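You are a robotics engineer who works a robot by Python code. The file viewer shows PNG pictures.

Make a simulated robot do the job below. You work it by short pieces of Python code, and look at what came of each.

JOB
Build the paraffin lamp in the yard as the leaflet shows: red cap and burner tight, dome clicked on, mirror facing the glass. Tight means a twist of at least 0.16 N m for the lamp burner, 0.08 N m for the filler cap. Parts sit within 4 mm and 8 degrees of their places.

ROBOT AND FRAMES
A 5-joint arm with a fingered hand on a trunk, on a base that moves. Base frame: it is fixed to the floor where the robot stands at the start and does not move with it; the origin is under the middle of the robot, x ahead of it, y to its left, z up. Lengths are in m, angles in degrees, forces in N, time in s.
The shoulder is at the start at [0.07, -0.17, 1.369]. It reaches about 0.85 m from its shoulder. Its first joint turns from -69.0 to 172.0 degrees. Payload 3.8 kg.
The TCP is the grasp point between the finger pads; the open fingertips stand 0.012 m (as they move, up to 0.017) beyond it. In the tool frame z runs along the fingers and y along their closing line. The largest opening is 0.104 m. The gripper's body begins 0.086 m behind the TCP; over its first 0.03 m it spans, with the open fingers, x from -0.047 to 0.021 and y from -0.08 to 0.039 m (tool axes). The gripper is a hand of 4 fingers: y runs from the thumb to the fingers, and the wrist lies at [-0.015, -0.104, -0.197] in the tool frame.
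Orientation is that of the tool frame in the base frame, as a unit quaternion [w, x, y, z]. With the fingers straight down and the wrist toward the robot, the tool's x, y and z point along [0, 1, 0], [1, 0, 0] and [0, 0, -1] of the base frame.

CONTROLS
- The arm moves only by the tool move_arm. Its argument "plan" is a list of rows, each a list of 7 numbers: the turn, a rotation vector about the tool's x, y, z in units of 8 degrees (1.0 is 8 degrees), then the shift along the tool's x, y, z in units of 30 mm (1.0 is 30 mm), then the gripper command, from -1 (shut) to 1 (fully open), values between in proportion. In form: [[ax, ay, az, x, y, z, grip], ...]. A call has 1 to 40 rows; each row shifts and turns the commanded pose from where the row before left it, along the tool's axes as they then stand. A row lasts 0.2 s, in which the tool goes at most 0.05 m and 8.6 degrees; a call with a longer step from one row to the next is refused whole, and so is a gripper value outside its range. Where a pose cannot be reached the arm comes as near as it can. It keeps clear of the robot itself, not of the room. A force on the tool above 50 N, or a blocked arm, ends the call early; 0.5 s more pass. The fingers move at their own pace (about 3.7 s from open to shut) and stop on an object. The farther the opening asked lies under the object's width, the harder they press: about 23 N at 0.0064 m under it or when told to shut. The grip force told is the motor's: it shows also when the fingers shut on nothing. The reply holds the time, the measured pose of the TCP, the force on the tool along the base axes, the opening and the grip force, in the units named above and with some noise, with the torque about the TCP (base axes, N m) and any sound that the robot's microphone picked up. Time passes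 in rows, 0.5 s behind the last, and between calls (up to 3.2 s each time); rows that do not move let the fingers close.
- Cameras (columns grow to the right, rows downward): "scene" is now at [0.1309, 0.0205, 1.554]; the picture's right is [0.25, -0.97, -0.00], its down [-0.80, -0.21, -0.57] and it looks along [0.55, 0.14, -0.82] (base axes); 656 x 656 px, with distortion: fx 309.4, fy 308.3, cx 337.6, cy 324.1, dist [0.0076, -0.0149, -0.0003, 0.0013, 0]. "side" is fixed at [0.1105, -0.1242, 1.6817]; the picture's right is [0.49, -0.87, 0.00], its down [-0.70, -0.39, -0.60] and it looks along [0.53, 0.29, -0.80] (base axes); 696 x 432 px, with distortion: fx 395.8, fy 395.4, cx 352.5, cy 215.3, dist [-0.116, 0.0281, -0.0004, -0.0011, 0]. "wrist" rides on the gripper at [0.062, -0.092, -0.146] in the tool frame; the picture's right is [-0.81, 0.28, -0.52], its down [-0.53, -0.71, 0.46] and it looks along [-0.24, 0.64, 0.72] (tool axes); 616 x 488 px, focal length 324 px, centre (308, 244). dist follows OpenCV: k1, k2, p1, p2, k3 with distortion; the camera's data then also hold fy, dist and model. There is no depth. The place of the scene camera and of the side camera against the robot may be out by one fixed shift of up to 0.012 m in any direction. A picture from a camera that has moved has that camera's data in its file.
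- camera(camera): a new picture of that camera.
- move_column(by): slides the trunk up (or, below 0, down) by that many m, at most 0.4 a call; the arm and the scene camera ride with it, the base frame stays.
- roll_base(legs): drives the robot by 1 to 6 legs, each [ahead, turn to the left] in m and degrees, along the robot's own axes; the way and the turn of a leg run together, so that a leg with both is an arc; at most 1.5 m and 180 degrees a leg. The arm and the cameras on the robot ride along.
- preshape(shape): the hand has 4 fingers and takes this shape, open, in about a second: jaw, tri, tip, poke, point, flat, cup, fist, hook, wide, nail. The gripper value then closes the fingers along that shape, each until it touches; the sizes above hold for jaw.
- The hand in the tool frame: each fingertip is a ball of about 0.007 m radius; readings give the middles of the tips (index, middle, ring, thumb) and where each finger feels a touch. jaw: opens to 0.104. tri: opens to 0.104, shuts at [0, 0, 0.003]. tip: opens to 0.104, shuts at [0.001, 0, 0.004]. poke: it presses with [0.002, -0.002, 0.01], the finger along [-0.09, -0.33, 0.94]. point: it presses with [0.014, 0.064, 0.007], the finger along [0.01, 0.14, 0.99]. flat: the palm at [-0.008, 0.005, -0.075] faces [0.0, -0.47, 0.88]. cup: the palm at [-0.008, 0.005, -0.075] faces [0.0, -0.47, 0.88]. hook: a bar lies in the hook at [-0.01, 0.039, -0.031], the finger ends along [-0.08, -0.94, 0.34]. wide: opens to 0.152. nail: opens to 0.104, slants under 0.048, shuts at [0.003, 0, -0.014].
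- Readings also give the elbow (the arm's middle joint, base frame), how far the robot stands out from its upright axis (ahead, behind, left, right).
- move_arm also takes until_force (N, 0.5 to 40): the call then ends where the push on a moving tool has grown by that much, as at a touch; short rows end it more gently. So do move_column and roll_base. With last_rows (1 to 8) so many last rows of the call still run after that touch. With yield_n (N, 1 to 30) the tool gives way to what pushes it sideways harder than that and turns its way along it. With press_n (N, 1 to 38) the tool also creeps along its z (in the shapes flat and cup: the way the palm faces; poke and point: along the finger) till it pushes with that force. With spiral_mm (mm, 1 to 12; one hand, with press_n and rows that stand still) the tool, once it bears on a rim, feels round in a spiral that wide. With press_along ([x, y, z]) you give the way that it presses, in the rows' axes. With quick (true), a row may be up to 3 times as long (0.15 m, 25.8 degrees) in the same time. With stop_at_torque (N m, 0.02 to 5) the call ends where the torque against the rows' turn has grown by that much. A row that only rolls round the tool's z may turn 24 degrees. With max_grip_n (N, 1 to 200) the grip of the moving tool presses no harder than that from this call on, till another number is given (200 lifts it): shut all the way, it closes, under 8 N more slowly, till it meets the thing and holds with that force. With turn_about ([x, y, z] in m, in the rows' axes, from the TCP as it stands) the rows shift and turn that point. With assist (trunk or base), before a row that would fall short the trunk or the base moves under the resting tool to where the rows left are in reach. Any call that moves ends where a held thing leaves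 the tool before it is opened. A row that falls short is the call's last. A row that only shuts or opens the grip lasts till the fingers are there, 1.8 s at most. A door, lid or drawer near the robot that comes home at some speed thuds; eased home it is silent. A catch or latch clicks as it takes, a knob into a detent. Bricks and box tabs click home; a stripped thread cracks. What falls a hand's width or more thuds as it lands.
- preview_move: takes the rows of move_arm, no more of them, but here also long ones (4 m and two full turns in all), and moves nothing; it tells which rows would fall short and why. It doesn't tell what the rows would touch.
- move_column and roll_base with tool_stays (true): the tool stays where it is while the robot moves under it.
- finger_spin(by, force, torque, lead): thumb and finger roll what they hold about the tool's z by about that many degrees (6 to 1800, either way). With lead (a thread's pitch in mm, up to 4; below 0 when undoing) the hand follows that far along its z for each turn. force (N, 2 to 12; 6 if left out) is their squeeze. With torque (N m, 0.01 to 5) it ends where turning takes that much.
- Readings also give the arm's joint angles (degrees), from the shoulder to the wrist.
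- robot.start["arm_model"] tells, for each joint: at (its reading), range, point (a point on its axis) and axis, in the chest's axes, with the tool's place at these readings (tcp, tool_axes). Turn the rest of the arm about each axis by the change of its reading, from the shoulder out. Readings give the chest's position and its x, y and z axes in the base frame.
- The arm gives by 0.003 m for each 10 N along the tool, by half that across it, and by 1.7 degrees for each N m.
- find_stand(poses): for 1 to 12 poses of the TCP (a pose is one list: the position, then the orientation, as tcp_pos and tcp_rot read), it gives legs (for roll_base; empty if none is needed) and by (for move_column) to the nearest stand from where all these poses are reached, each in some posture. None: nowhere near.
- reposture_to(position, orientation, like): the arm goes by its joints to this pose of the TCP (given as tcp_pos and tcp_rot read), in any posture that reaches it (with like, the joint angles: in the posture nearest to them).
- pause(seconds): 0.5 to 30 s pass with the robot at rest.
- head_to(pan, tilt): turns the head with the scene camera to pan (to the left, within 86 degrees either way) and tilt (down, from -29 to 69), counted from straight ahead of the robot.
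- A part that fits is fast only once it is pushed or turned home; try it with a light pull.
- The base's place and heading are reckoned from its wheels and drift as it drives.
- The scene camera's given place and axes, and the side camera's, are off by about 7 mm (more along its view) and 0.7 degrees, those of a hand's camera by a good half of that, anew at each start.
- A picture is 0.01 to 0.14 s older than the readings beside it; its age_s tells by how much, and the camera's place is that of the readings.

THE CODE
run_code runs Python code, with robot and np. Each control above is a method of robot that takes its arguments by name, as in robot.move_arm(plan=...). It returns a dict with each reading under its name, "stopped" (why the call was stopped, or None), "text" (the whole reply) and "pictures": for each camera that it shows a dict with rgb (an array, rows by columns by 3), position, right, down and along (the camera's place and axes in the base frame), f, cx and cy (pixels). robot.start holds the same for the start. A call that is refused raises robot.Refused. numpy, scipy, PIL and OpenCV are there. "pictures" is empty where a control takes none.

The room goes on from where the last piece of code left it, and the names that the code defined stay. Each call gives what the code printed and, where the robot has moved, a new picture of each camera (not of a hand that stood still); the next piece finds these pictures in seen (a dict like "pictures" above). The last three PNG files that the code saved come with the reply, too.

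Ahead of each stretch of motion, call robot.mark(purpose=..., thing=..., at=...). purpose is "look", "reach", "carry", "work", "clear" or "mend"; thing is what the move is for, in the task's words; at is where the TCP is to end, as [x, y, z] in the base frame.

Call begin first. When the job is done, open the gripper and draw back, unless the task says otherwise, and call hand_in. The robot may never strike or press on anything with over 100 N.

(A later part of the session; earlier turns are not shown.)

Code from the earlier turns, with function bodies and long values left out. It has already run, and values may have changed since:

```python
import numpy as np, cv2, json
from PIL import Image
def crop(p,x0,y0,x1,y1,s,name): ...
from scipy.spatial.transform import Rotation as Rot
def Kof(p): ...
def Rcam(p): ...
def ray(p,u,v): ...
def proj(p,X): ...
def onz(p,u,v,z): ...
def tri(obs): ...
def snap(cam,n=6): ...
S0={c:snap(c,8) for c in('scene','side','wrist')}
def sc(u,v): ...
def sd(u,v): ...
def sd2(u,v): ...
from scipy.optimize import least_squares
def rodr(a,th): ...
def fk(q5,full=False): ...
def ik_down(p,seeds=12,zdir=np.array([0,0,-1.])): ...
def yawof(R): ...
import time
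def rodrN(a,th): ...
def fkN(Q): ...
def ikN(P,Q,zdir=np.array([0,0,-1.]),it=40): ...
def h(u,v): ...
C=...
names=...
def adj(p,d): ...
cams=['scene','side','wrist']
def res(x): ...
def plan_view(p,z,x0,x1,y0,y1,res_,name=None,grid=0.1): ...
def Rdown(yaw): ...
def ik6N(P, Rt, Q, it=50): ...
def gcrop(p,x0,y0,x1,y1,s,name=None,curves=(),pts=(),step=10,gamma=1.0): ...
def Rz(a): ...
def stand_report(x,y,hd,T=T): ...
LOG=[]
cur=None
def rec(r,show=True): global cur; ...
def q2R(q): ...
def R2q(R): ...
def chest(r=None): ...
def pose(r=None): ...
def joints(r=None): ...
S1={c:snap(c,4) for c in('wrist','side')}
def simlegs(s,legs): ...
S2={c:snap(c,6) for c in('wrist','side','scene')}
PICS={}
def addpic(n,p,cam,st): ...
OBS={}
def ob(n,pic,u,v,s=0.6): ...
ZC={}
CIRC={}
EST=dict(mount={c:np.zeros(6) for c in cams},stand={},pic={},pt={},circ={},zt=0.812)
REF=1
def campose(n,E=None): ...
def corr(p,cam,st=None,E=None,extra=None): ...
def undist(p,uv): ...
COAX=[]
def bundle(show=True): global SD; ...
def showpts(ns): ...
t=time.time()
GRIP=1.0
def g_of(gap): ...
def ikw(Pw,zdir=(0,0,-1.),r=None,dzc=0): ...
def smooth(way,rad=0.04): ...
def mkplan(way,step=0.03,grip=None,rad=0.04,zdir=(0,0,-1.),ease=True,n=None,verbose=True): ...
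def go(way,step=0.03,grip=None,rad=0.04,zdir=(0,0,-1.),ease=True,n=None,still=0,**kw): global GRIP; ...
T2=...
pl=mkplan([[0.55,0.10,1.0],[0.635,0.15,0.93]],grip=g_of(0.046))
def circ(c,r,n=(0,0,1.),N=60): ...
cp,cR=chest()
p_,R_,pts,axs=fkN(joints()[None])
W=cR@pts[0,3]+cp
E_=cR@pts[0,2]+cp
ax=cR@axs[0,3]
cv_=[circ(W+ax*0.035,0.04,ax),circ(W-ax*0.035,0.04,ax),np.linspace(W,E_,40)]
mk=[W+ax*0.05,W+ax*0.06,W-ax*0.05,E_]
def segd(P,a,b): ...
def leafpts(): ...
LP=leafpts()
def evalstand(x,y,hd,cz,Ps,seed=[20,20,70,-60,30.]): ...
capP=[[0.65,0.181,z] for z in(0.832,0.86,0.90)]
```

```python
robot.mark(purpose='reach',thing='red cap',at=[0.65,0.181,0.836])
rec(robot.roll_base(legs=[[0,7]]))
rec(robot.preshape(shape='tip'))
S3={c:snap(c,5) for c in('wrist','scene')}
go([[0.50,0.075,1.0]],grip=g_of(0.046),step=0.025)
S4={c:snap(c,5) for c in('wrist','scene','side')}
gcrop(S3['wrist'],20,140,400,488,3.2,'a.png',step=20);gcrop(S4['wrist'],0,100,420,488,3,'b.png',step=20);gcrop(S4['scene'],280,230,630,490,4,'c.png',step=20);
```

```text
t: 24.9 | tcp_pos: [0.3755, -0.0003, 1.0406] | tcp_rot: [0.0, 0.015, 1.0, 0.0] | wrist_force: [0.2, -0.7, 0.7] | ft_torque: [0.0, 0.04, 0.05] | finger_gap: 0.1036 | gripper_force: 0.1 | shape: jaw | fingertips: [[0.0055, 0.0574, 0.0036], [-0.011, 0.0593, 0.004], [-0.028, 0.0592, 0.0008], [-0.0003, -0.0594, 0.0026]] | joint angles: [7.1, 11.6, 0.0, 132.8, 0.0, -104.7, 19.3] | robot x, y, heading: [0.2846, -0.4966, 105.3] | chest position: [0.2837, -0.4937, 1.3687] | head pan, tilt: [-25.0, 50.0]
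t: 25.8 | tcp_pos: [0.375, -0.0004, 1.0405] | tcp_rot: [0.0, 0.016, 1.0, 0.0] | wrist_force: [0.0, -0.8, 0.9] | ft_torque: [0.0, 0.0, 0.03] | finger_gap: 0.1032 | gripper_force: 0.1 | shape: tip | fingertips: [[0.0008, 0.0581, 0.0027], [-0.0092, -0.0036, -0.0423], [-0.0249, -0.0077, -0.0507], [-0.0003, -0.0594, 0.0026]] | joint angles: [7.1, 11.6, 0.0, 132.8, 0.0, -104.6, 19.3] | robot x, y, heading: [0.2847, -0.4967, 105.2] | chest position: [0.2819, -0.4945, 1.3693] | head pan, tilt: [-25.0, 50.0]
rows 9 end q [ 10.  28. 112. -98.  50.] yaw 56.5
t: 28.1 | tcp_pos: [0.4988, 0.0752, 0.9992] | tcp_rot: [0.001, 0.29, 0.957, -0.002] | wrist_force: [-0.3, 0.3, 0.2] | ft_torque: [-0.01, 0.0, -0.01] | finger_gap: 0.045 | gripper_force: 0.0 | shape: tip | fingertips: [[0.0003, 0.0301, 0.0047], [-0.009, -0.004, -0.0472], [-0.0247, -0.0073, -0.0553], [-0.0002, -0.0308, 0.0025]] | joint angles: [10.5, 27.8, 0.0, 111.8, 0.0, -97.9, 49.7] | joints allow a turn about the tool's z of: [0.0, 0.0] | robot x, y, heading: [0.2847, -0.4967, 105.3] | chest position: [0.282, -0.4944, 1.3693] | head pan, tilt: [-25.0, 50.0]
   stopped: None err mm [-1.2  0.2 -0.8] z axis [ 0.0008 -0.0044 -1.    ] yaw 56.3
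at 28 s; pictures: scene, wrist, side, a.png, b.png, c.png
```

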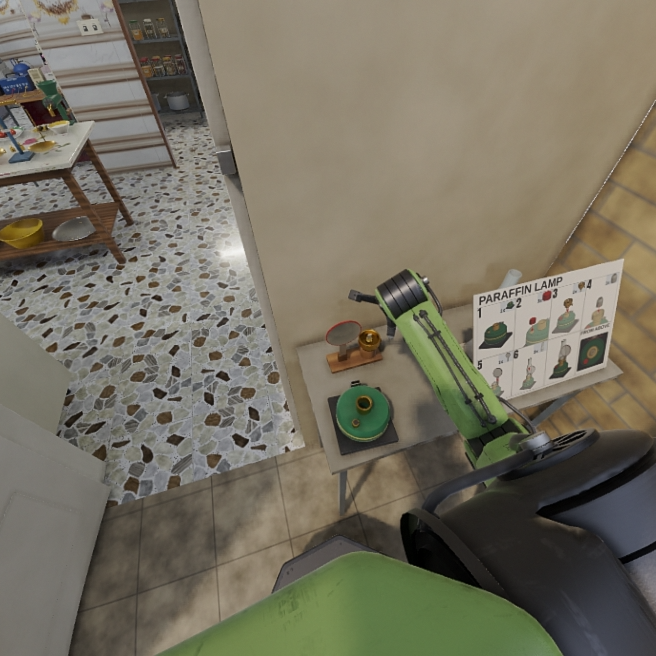

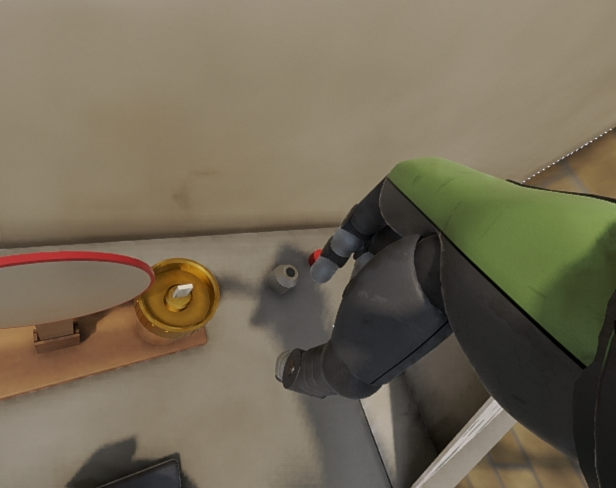

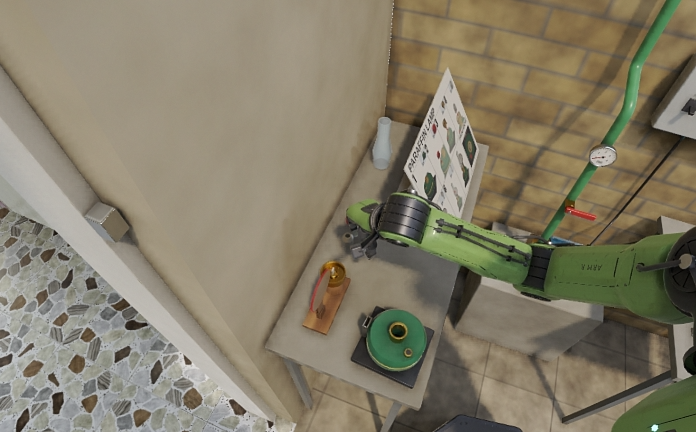

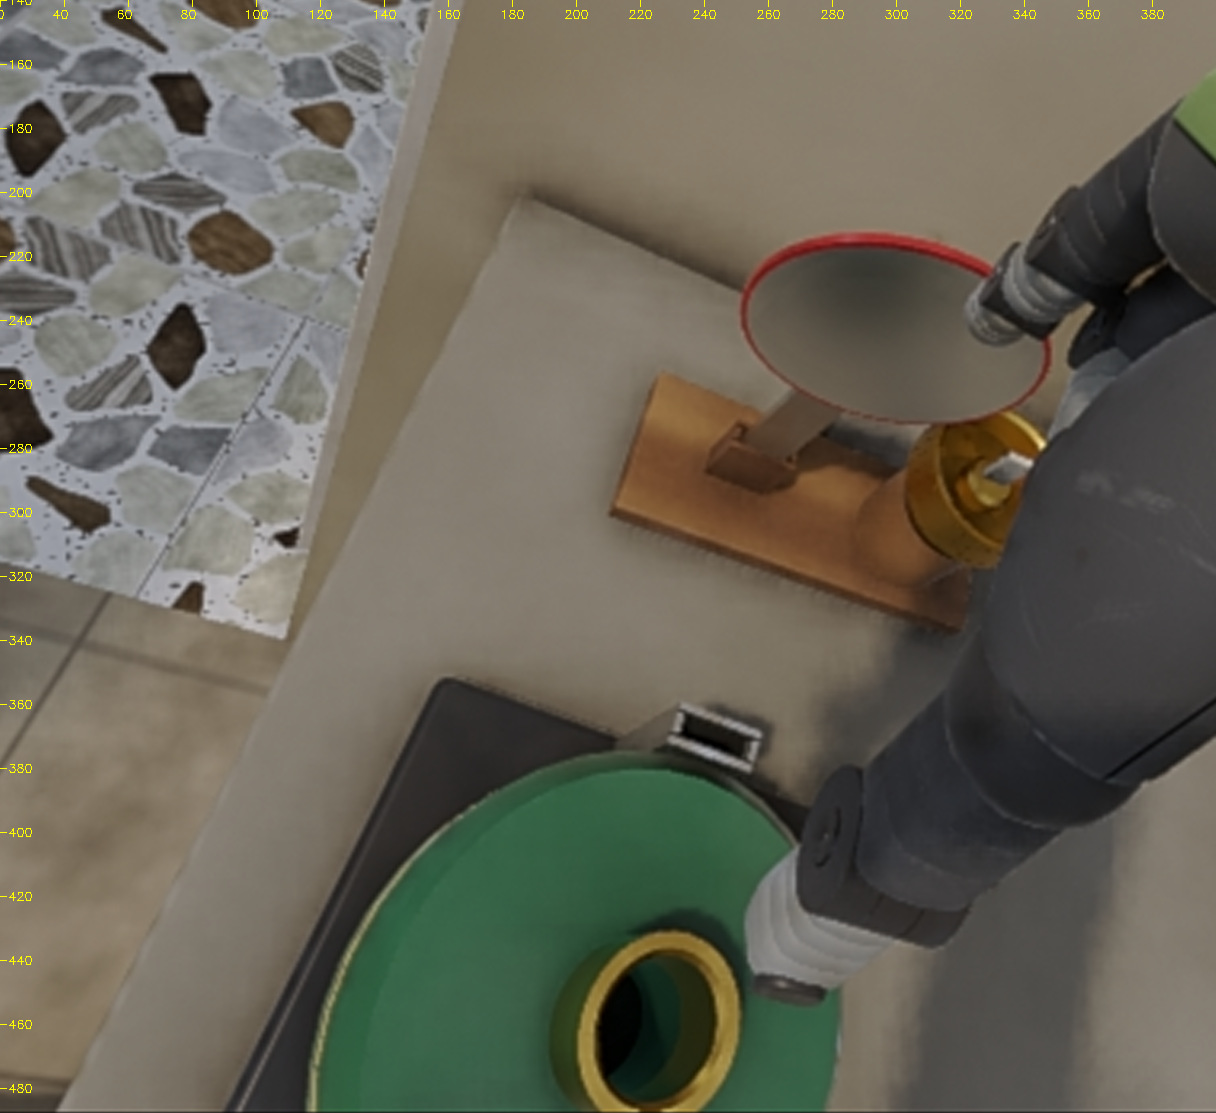

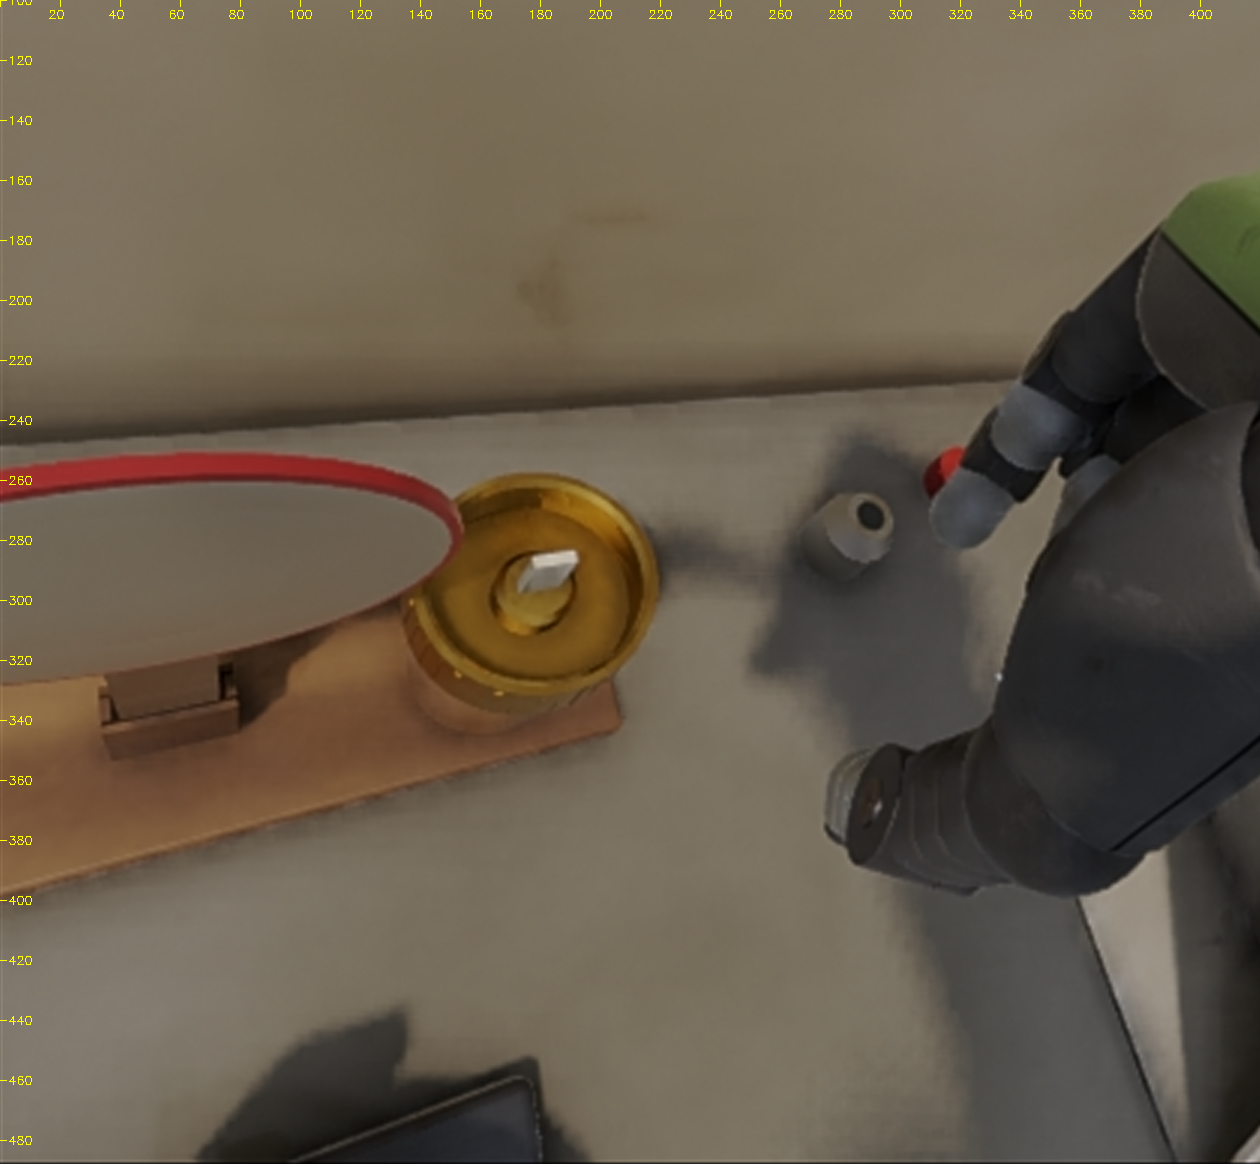

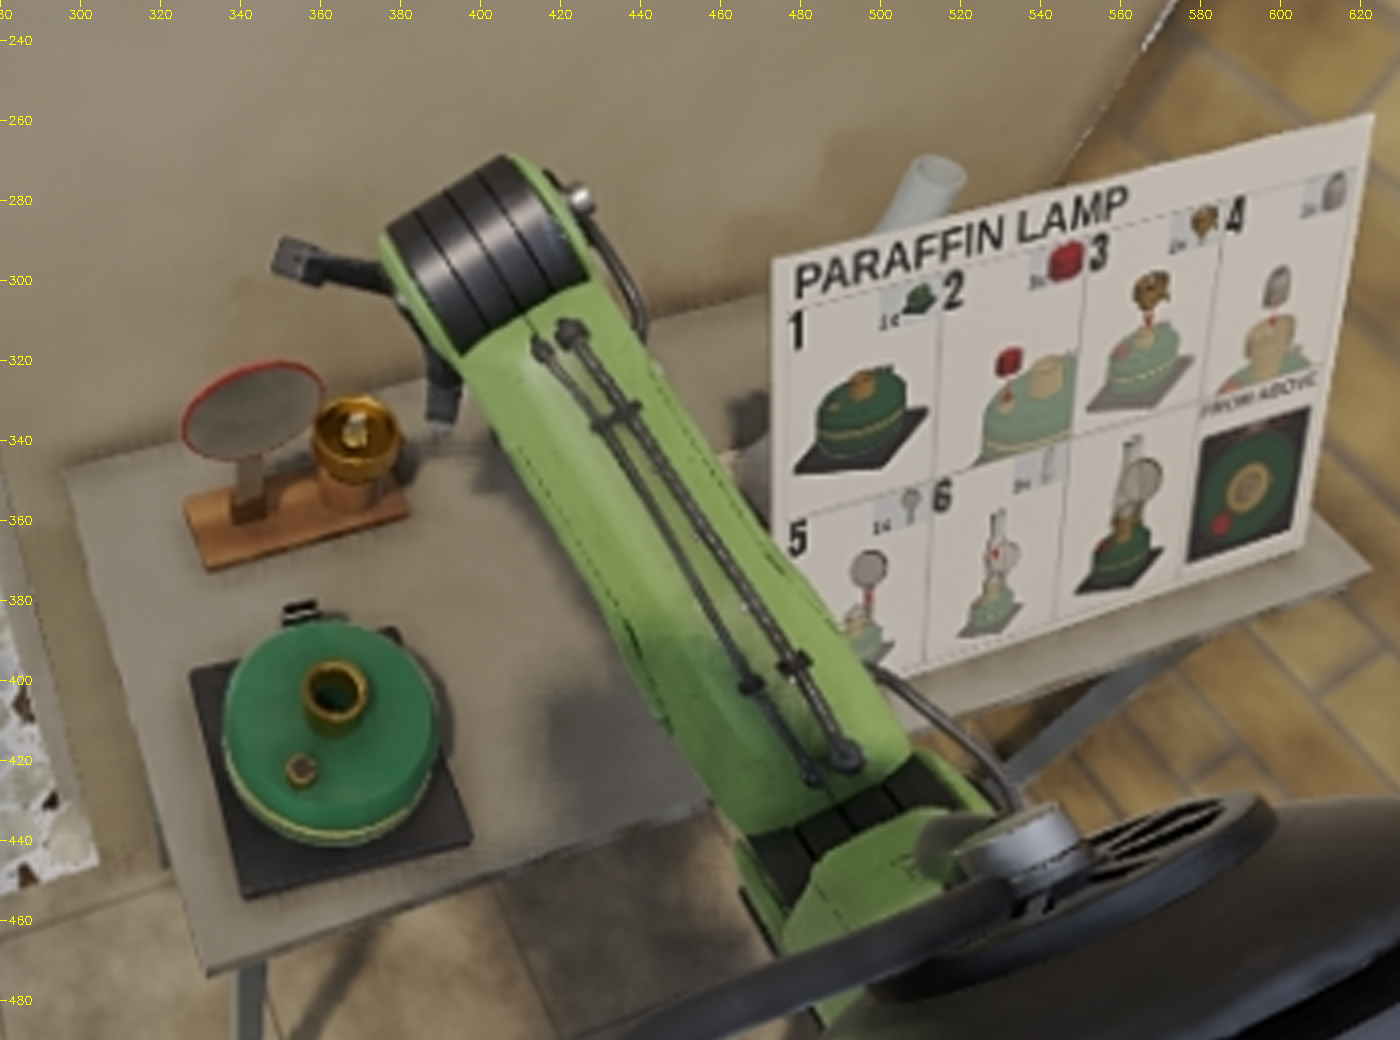

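```python
def newstand():
    global REF
    EST['stand'][REF]=np.zeros(3);REF+=1
newstand()
addpic('wrist3',S3['wrist'],'wrist',2);addpic('wrist4',S4['wrist'],'wrist',2);addpic('scene4',S4['scene'],'scene',2)
def obs(pic,x0,y0,s,sig,**kw):
    for n,(u,v) in kw.items(): ob(n,pic,x0+u/s,y0+v/s,sig)
obs('wrist3',20,140,3.2,1,tabNL=(522,194),plateNL=(442,676),slot=(716,738),neck=(660,1027),woodNL=(660,372),woodNR=(611,506))
obs('wrist4',0,100,3,1,plateFL=(533,1074),woodFR=(623,722),burner=(536,585),dome=(870,514))
obs('scene4',280,230,4,.6,tabNL=(62,470),tabNR=(207,971),tabFR=(1373,569),leafTL=(772,258),leafTR=(1375,113),neck=(335,690),fill=(302,770),slot=(301,613),glasstop=(940,172),woodNL=(183,497),woodNR=(206,567),woodFR=(410,511),plateNL=(190,672),plateNR=(244,894),plateFR=(472,839),burner=(357,431),mirror=(254,410))
from scipy.ndimage import map_coordinates,gaussian_filter1d
def chan(p,w):
    return p['rgb'].astype(float)@np.array(w,float)
def edges(p,curve,w=(1,1,1),sign=-1,rng=3.,thr=4,closed=True,shift=(0,0)):
    uv=proj(p,curve)+shift;t=np.roll(uv,-1,0)-np.roll(uv,1,0) if closed else np.gradient(uv,axis=0)
    t/=np.linalg.norm(t,axis=1,keepdims=True);nrm=np.c_[t[:,1],-t[:,0]]
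    if closed and ((uv-uv.mean(0))*nrm).sum()<0: nrm=-nrm
    I=chan(p,w);ss=np.arange(-rng-1,rng+1.01,0.1);out=[];H_,W_=I.shape
    for q,nn,tt in zip(uv,nrm,t):
        if not(rng+1<q[0]<W_-rng-2 and rng+1<q[1]<H_-rng-2): continue
        prof=np.mean([map_coordinates(I,[q[1]+k*tt[1]+ss*nn[1],q[0]+k*tt[0]+ss*nn[0]],order=1) for k in(-.7,0,.7)],0)
        g=gaussian_filter1d(prof,5,order=1)*10;g=np.abs(g) if sign==0 else g*sign
        i=10+np.argmax(g[10:-10])
        if g[i]>thr and 10<i<len(g)-11: out.append(q+ss[i]*nn)
    return np.array(out).reshape(-1,2)
def fitcirc(p,uv,z,tol=0.0005,r=None):
    X=np.array([onz(p,u,v,z)[:2] for u,v in uv]);best=None;rg=np.random.default_rng(0)
    for k in range(300):
        i=rg.choice(len(X),3,replace=False);A=np.c_[2*X[i],np.ones(3)]
        try: s=np.linalg.solve(A,(X[i]**2).sum(1))
        except: continue
        rr=np.sqrt(max(s[2]+s[0]**2+s[1]**2,0));e=np.abs(np.linalg.norm(X-s[:2],axis=1)-rr);sc_=np.minimum(e,tol).sum()
        if r is not None and abs(rr-r)>0.15*r: continue
        if best is None or sc_<best[0]: best=(sc_,e<tol)
    m=best[1];s=np.linalg.lstsq(np.c_[2*X[m],np.ones(m.sum())],(X[m]**2).sum(1),rcond=None)[0]
    return np.array([s[0],s[1],z,np.sqrt(s[2]+s[0]**2+s[1]**2)]),uv[m]
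def track(n,pic,w,sign=-1,rng=3,c=None,arc=None,store=True,thr=4):
    p=campose(pic) if isinstance(pic,str) else pic;c=np.array(EST['circ'][n] if c is None else c,float);r0=c[3]
    tol=0.6*np.linalg.norm(c[:3]-p['position'])/p['f']
    for it,rg in enumerate((rng,1.5)):
        t=np.radians(np.arange(0,360,5.));cu=c[:3]+c[3]*np.c_[np.cos(t),np.sin(t),0*t]
        uv=edges(p,cu,w,sign,rg,thr)
        if arc is not None:
            a=np.array([np.degrees(np.arctan2(*(onz(p,u,v,c[2])-c[:3])[1::-1])) for u,v in uv]);uv=uv[((a-arc[0])%360)<(arc[1]-arc[0])]
        c,uv=fitcirc(p,uv,c[2],tol,r0)
    print(' ',n,pic if isinstance(pic,str) else '',c,len(uv))
    if store: CIRC.setdefault(n,{})[pic]=uv;EST['circ'].setdefault(n,c)
    return c
bundle();showpts('cap dome burner mirror neck fill slot leafTL tabNL')
BR=(1,0,-1)
for k in('wrist2','wrist3'): track('neckO',k,BR,c=[*EST['pt']['neck'],0.018])
for k in('wrist1','wrist2'): track('fillO',k,BR,c=[*EST['pt']['fill'],0.009])
for k in('wrist2','wrist4'): track('burnO',k,BR,c=[*EST['pt']['burner'],0.0285],arc=(-40,150))
bundle();showpts('cap dome burner mirror neck fill slot leafTL tabNL')
def cc(n): c=EST['circ'][n];return circ(c[:3],c[3])
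gcrop(campose('wrist2'),60,200,320,488,4,'a.png',[cc(n) for n in CIRC],step=20);gcrop(campose('wrist4'),120,220,340,360,6,'b.png',[cc(n) for n in CIRC],[EST['pt']['cap']],step=20);
```

```text
cost 35.5 zt 0.8253 stand {0: array([-0.0118,  0.0037,  1.0411]), 1: array([ 0.0008,  0.0014, -0.0182])} 
mount {'scene': array([ 0.0137,  0.0048,  0.0034,  0.08  , -0.4231, -0.186 ]), 'side': array([ 0.0085, -0.003 , -0.0003,  0.0868,  0.3689,  0.265 ]), 'wrist': array([ 0.0017, -0.0015,  0.0006,  0.1324, -0.0997, -0.1072])} 
bad [('scene0', 'plateNR', [-0.1, 1.2])]
  cap [0.6487 0.1821 0.842 ] [12.5  6.2 18.1]
  dome [0.5826 0.1531 0.8673] [ 7.3  4.5 11.2]
  burner [0.4571 0.1165 0.9074] [2.  2.3 4.1]
  mirror [0.3836 0.0997 0.9656] [2.3 2.8 4.6]
  neck [ 0.4006 -0.0711  0.9286] [1.8 1.5 3.8]
  fill [ 0.3759 -0.1059  0.9125] [1.6 1.4 3.7]
  slot [ 0.396  -0.0043  0.9006] [1.9 1.9 4.2]
  leafTL [0.6535 0.0572 1.0914] [2.8 2.4 3.5]
  tabNL [0.2603 0.1764 0.8257] [2.3 2.6 3.9]
  neckO wrist2 [ 0.4011 -0.0705  0.9286  0.0179] 72
  neckO wrist3 [ 0.4009 -0.0709  0.9286  0.018 ] 55
  fillO wrist1 [ 0.3762 -0.106   0.9125  0.0078] 72
  fillO wrist2 [ 0.376  -0.1061  0.9125  0.0077] 60
  burnO wrist2 [0.458  0.1184 0.9074 0.0293] 37
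  burnO wrist4 [0.4579 0.1179 0.9074 0.029 ] 36
cost 40.4 zt 0.8252 stand {0: array([-0.0118,  0.0037,  1.0346]), 1: array([ 0.0008,  0.0012, -0.02  ])} 
mount {'scene': array([ 0.014 ,  0.0047,  0.0034,  0.0724, -0.4376, -0.1819]), 'side': array([ 0.0089, -0.0031, -0.0003,  0.0826,  0.3485,  0.2697]), 'wrist': array([ 0.002 , -0.0014,  0.0008,  0.1404, -0.1345, -0.1078])} 
bad [('scene0', 'plateNR', [-0.1, 1.2])]
 circ neckO [ 0.4014 -0.0706  0.9276  0.018 ] [1.7 1.5 4.3 0.2]
 circ fillO [ 0.3761 -0.1064  0.9142  0.0077] [1.6 1.3 5.2 0.1]
 circ burnO [0.4578 0.1173 0.9086 0.029 ] [1.6 2.1 3.9 0.4]
  cap [0.6488 0.1821 0.842 ] [12.5  6.2 18.1]
  dome [0.5826 0.1529 0.8676] [ 7.3  4.5 11.2]
  burner [0.4573 0.1165 0.9071] [1.9 2.2 4.1]
  mirror [0.3837 0.0996 0.9655] [2.3 2.7 4.6]
  neck [ 0.4007 -0.0711  0.9285] [1.7 1.5 3.8]
  fill [ 0.3759 -0.1061  0.9127] [1.6 1.4 3.7]
  slot [ 0.3962 -0.0044  0.9005] [1.8 1.8 4.2]
  leafTL [0.6536 0.057  1.0914] [2.8 2.3 3.5]
  tabNL [0.2603 0.1764 0.8256] [2.2 2.5 3.9]
at 28 s; pictures: a.png, b.png
```

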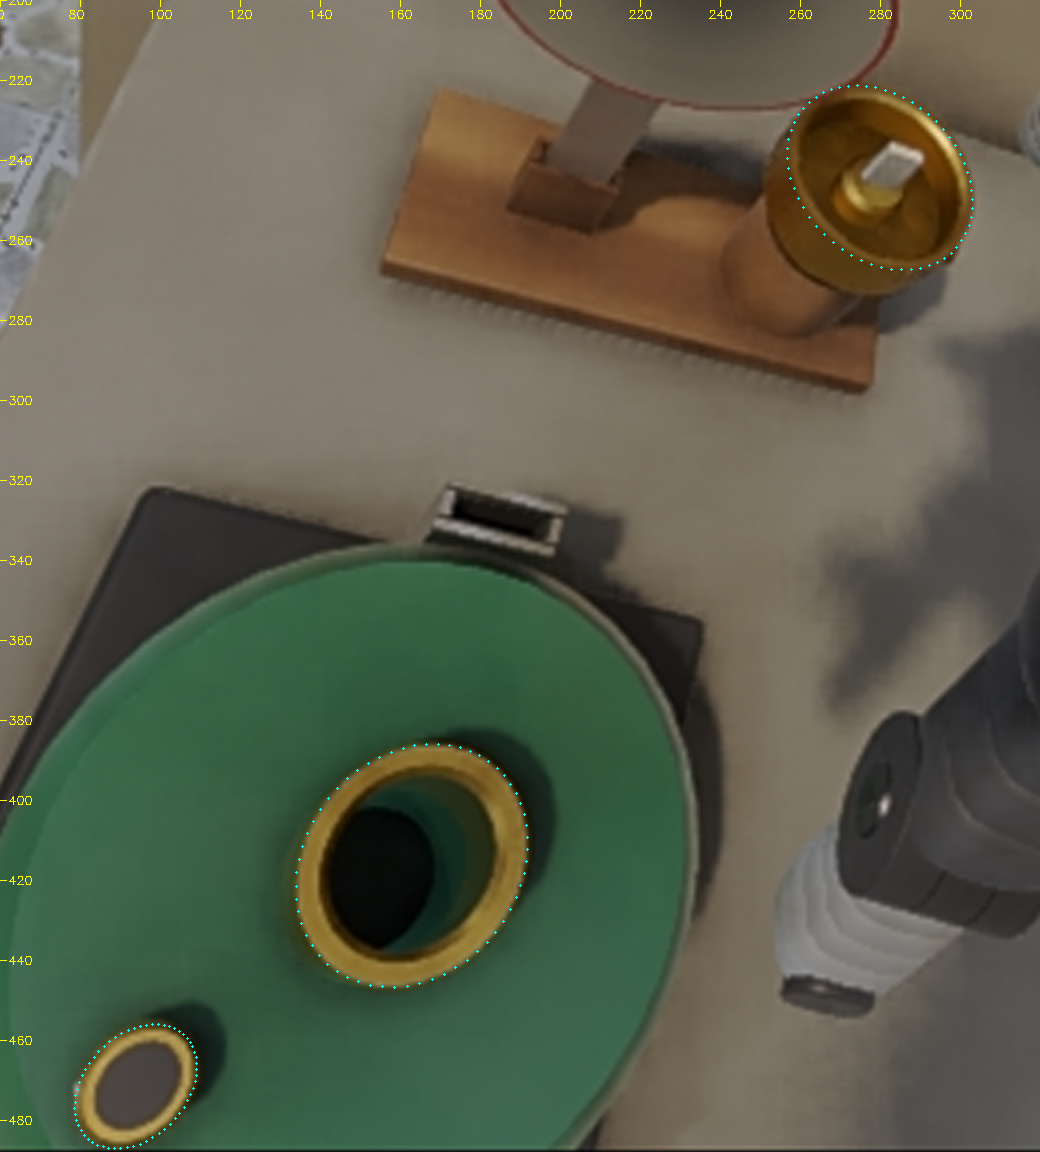

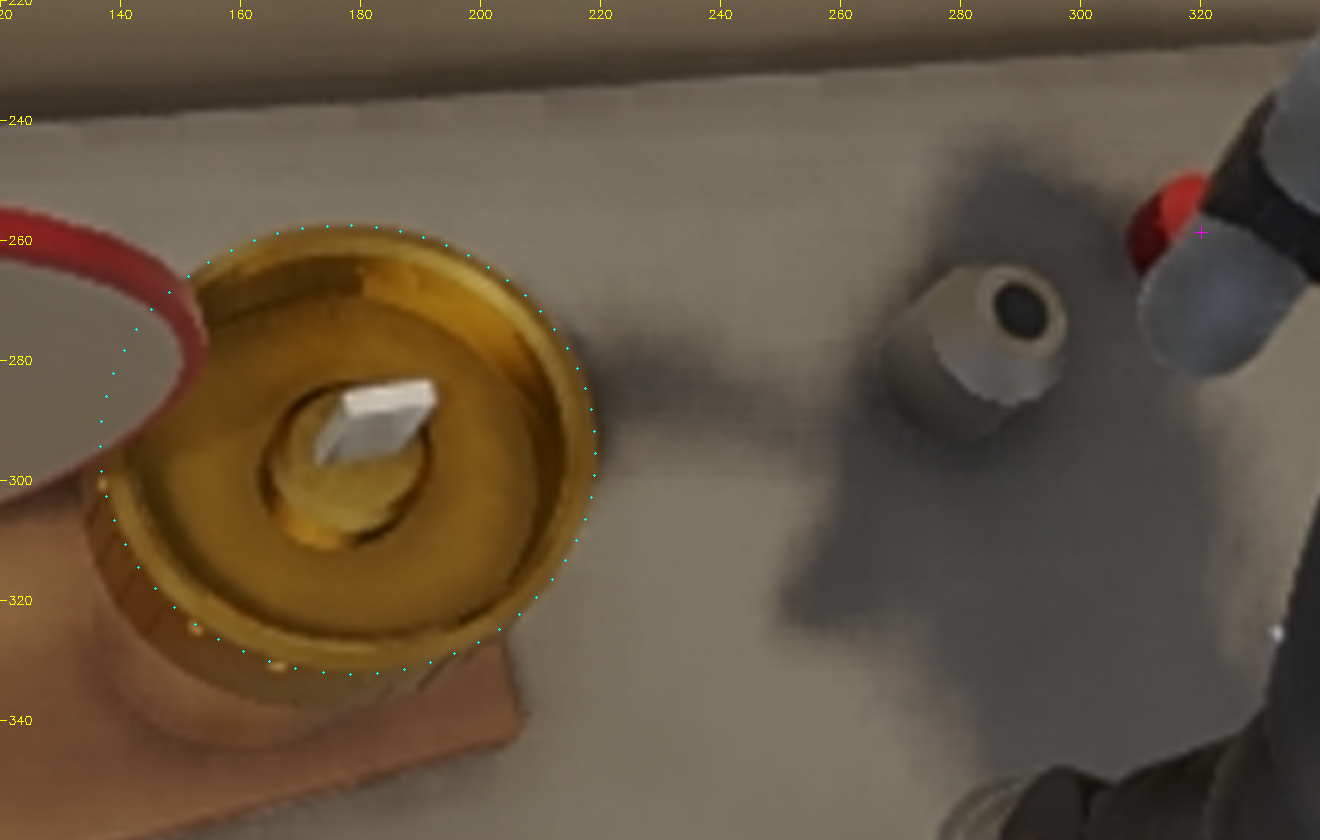

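```python
way=[[0.60,0.155,0.955],[0.645,0.179,0.90]]
P=smooth([pose()[0]]+way+[[0.649,0.182,0.835]]);Q,ok,Rs,pw=ikw(P);print(ok.all(),min(segd(leafpts(),p[2],p[3]).min() for p in pw),yawof(Rs[-1]),Q[-1])
go(way,step=0.025)
S5={c:snap(c,5) for c in('wrist','scene','side')}
addpic('wrist5',S5['wrist'],'wrist',2)
def tips(r=None):
    p,R=pose(r);return [p+R@np.array(f) for f in (r or cur)['fingertips']]
p=campose('wrist5');tp=tips()
gcrop(p,120,220,400,440,5,'a.png',[circ(tp[i],0.007,tp[i]-p['position']) for i in(0,3)],[EST['pt']['cap'],EST['pt']['dome']],step=20)
gcrop(S5['side'],320,130,480,300,6,'b.png',step=20);gcrop(S5['scene'],390,250,540,400,6,'c.png',step=20);
```

```text
True 0.07300340547355105 49.595073486069595 [ 29.3475  29.9832  41.2314 -46.7606  46.3775]
rows 11 end q [ 26.  33.  60. -66.  54.] yaw 42.6
t: 30.9 | tcp_pos: [0.6452, 0.179, 0.8982] | tcp_rot: [-0.002, 0.403, 0.915, 0.0] | wrist_force: [0.8, -0.1, -0.3] | ft_torque: [0.0, -0.01, -0.01] | finger_gap: 0.0447 | gripper_force: 0.2 | shape: tip | fingertips: [[0.0003, 0.0301, 0.0047], [-0.009, -0.004, -0.0472], [-0.0247, -0.0073, -0.0553], [-0.0002, -0.0308, 0.0025]] | joint angles: [26.2, 32.5, 0.0, 59.3, 0.0, -65.3, 53.6] | joints allow a turn about the tool's z of: [0.0, 0.0] | robot x, y, heading: [0.2847, -0.4967, 105.3] | chest position: [0.282, -0.4943, 1.3693] | head pan, tilt: [-25.0, 50.0]
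   stopped: None err mm [ 0.2  0.  -1.8] z axis [-0.0037  0.0016 -1.    ] yaw 42.5
at 31 s; pictures: scene, wrist, side, a.png, b.png, c.png
```

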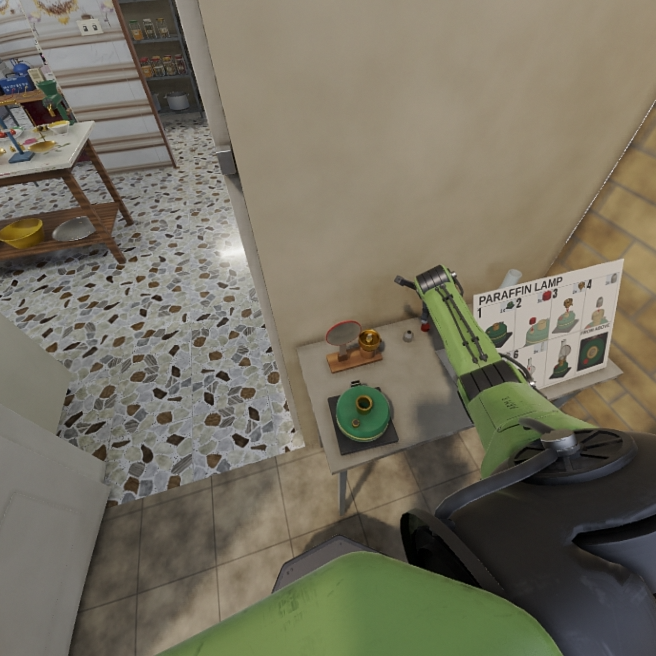

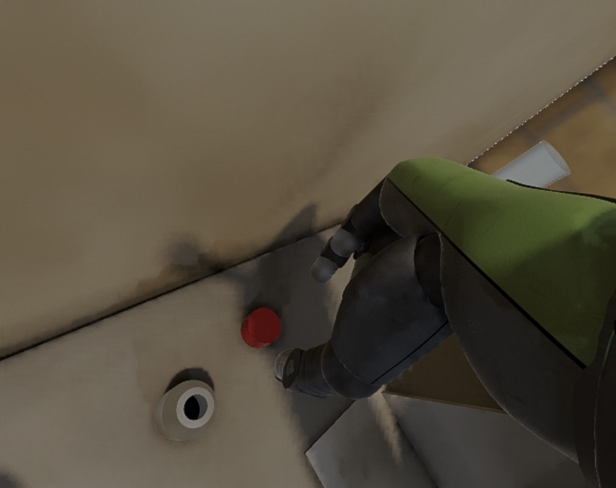

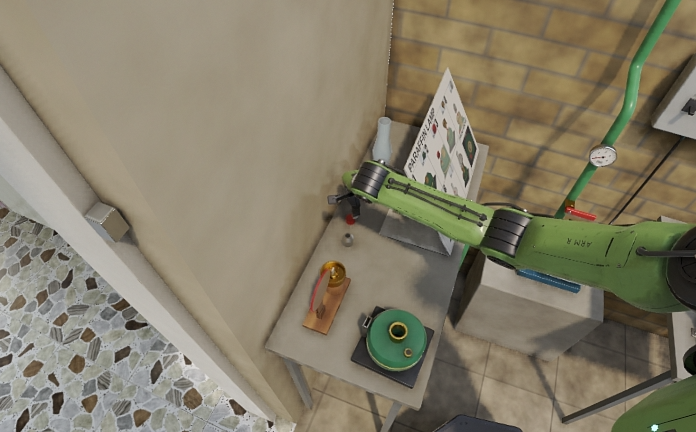

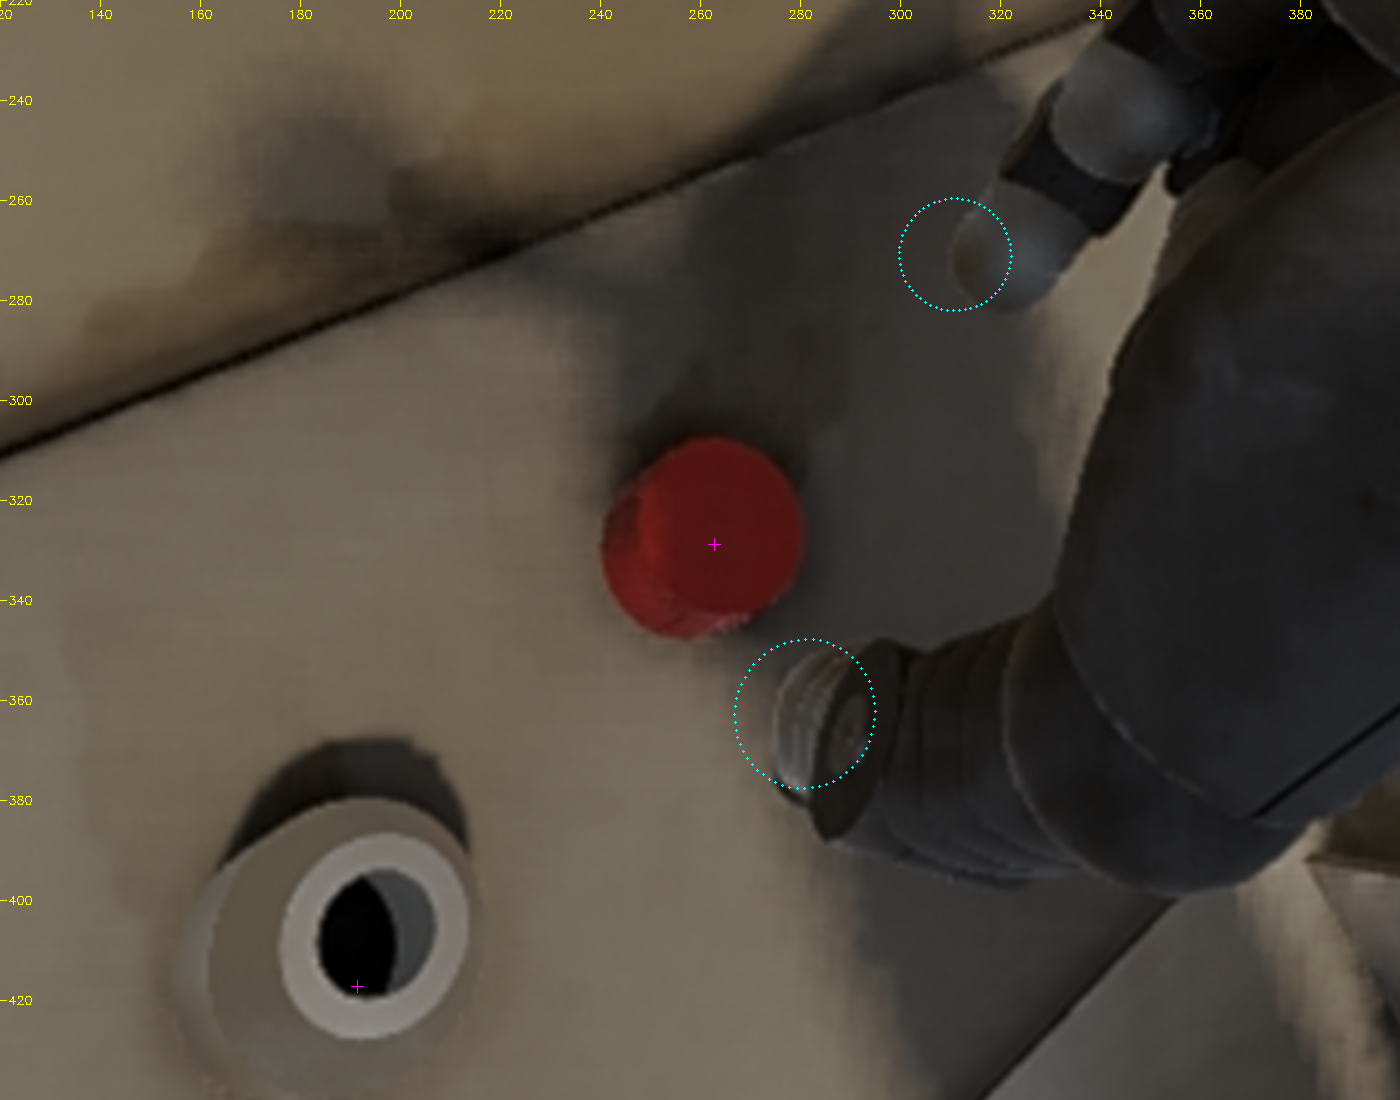

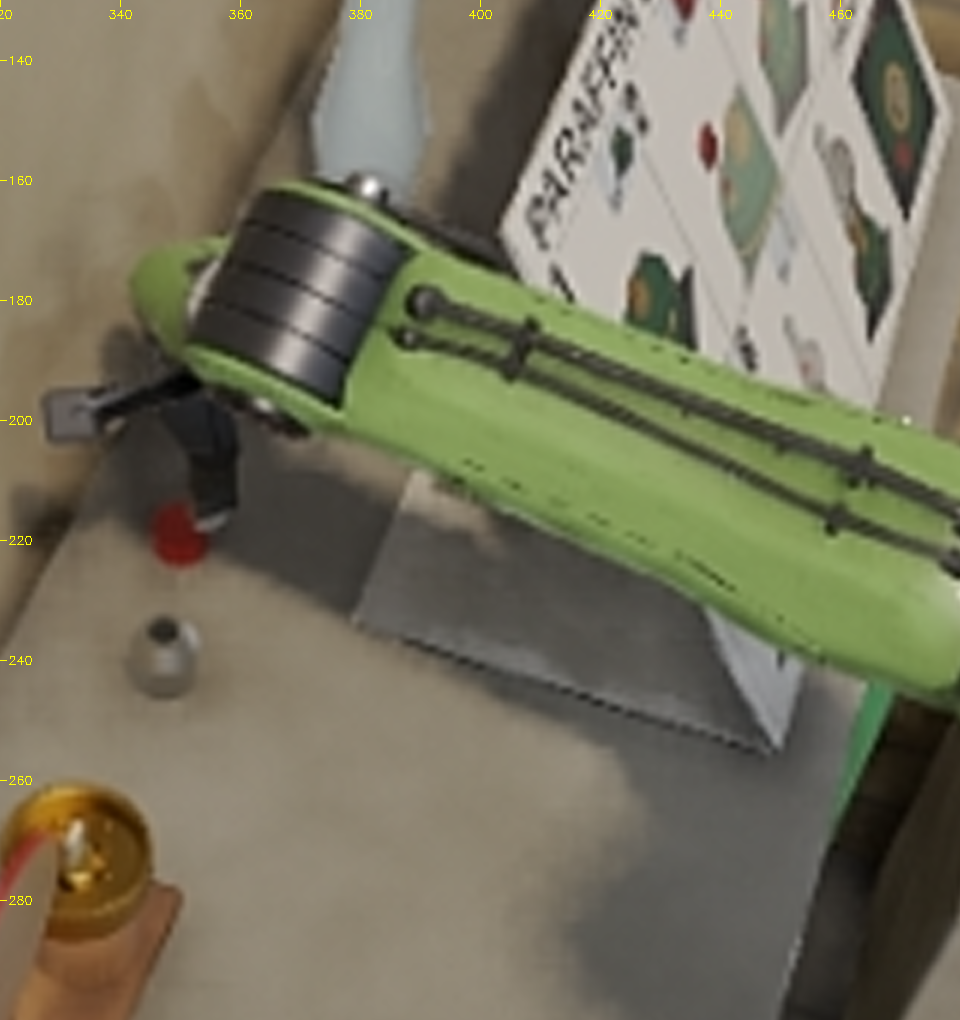

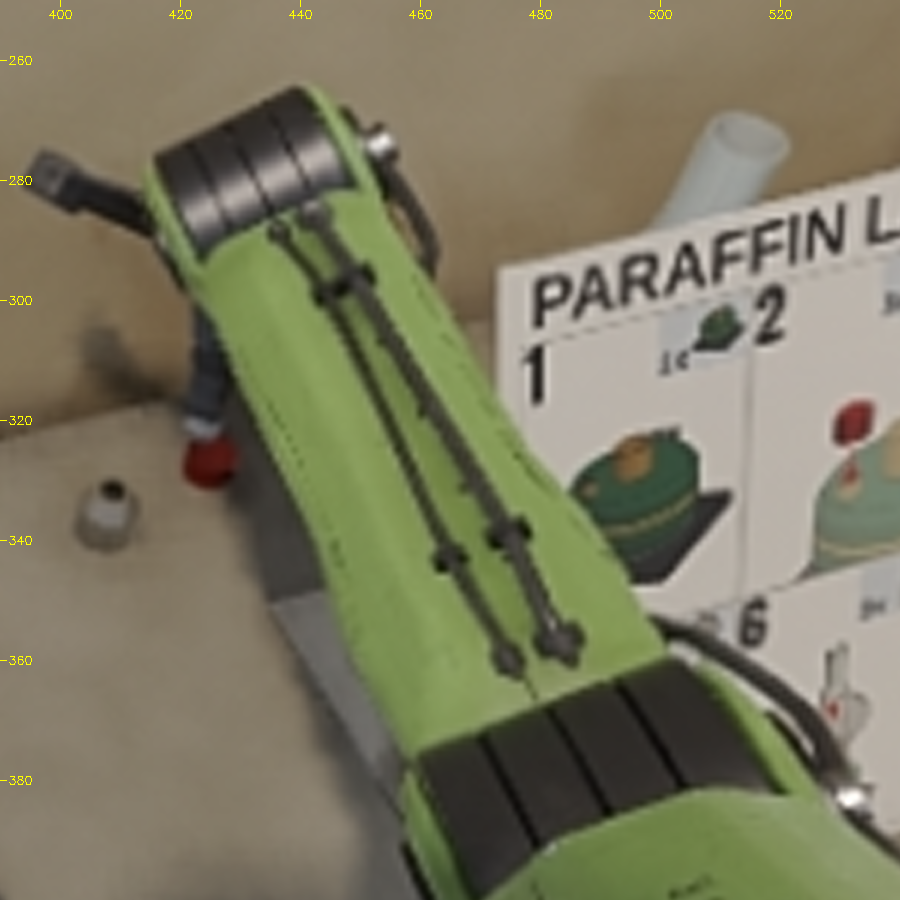

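```python
R5=cur;R2=[l for l in LOG if l.get('t')==23.8][0];R3=[l for l in LOG if l.get('t')==25.8][0];R4=[l for l in LOG if l.get('t')==28.1][0]
import copy
E2=copy.deepcopy(EST);E2['mount']['wrist']=np.array([-0.0042,-0.0018,0.0008,0.14,-0.13,-0.1])
ims=[]
for k,r_ in(('wrist2',R2),('wrist3',R3),('wrist4',R4)):
    p=corr(PICS[k][0],'wrist',REF,E2);tp=tips(r_);cv_=[circ(x,0.007,x-p['position'],40) for x in tp];print(k,proj(p,tp).round(1).tolist())
    a=proj(p,tp[0])[0].round();b=proj(p,tp[3])[0].round()
    ims.append(np.vstack([gcrop(p,a[0]-20,a[1]-30,a[0]+45,a[1]+30,7,None,cv_,gamma=0.7),gcrop(p,b[0]-30,b[1]-30,b[0]+35,b[1]+30,7,None,cv_,gamma=0.7)]))
Image.fromarray(np.hstack(ims)).save('a.png')
```

```text
wrist2 [[329.7, 233.9], [348.9, 245.2], [370.7, 256.3], [279.2, 422.1]]
wrist3 [[335.0, 235.3], [378.3, 293.5], [416.3, 312.0], [277.7, 419.9]]
wrist4 [[320.0, 269.4], [380.0, 291.6], [418.9, 309.3], [291.9, 360.9]]
at 31 s; pictures: a.png
```

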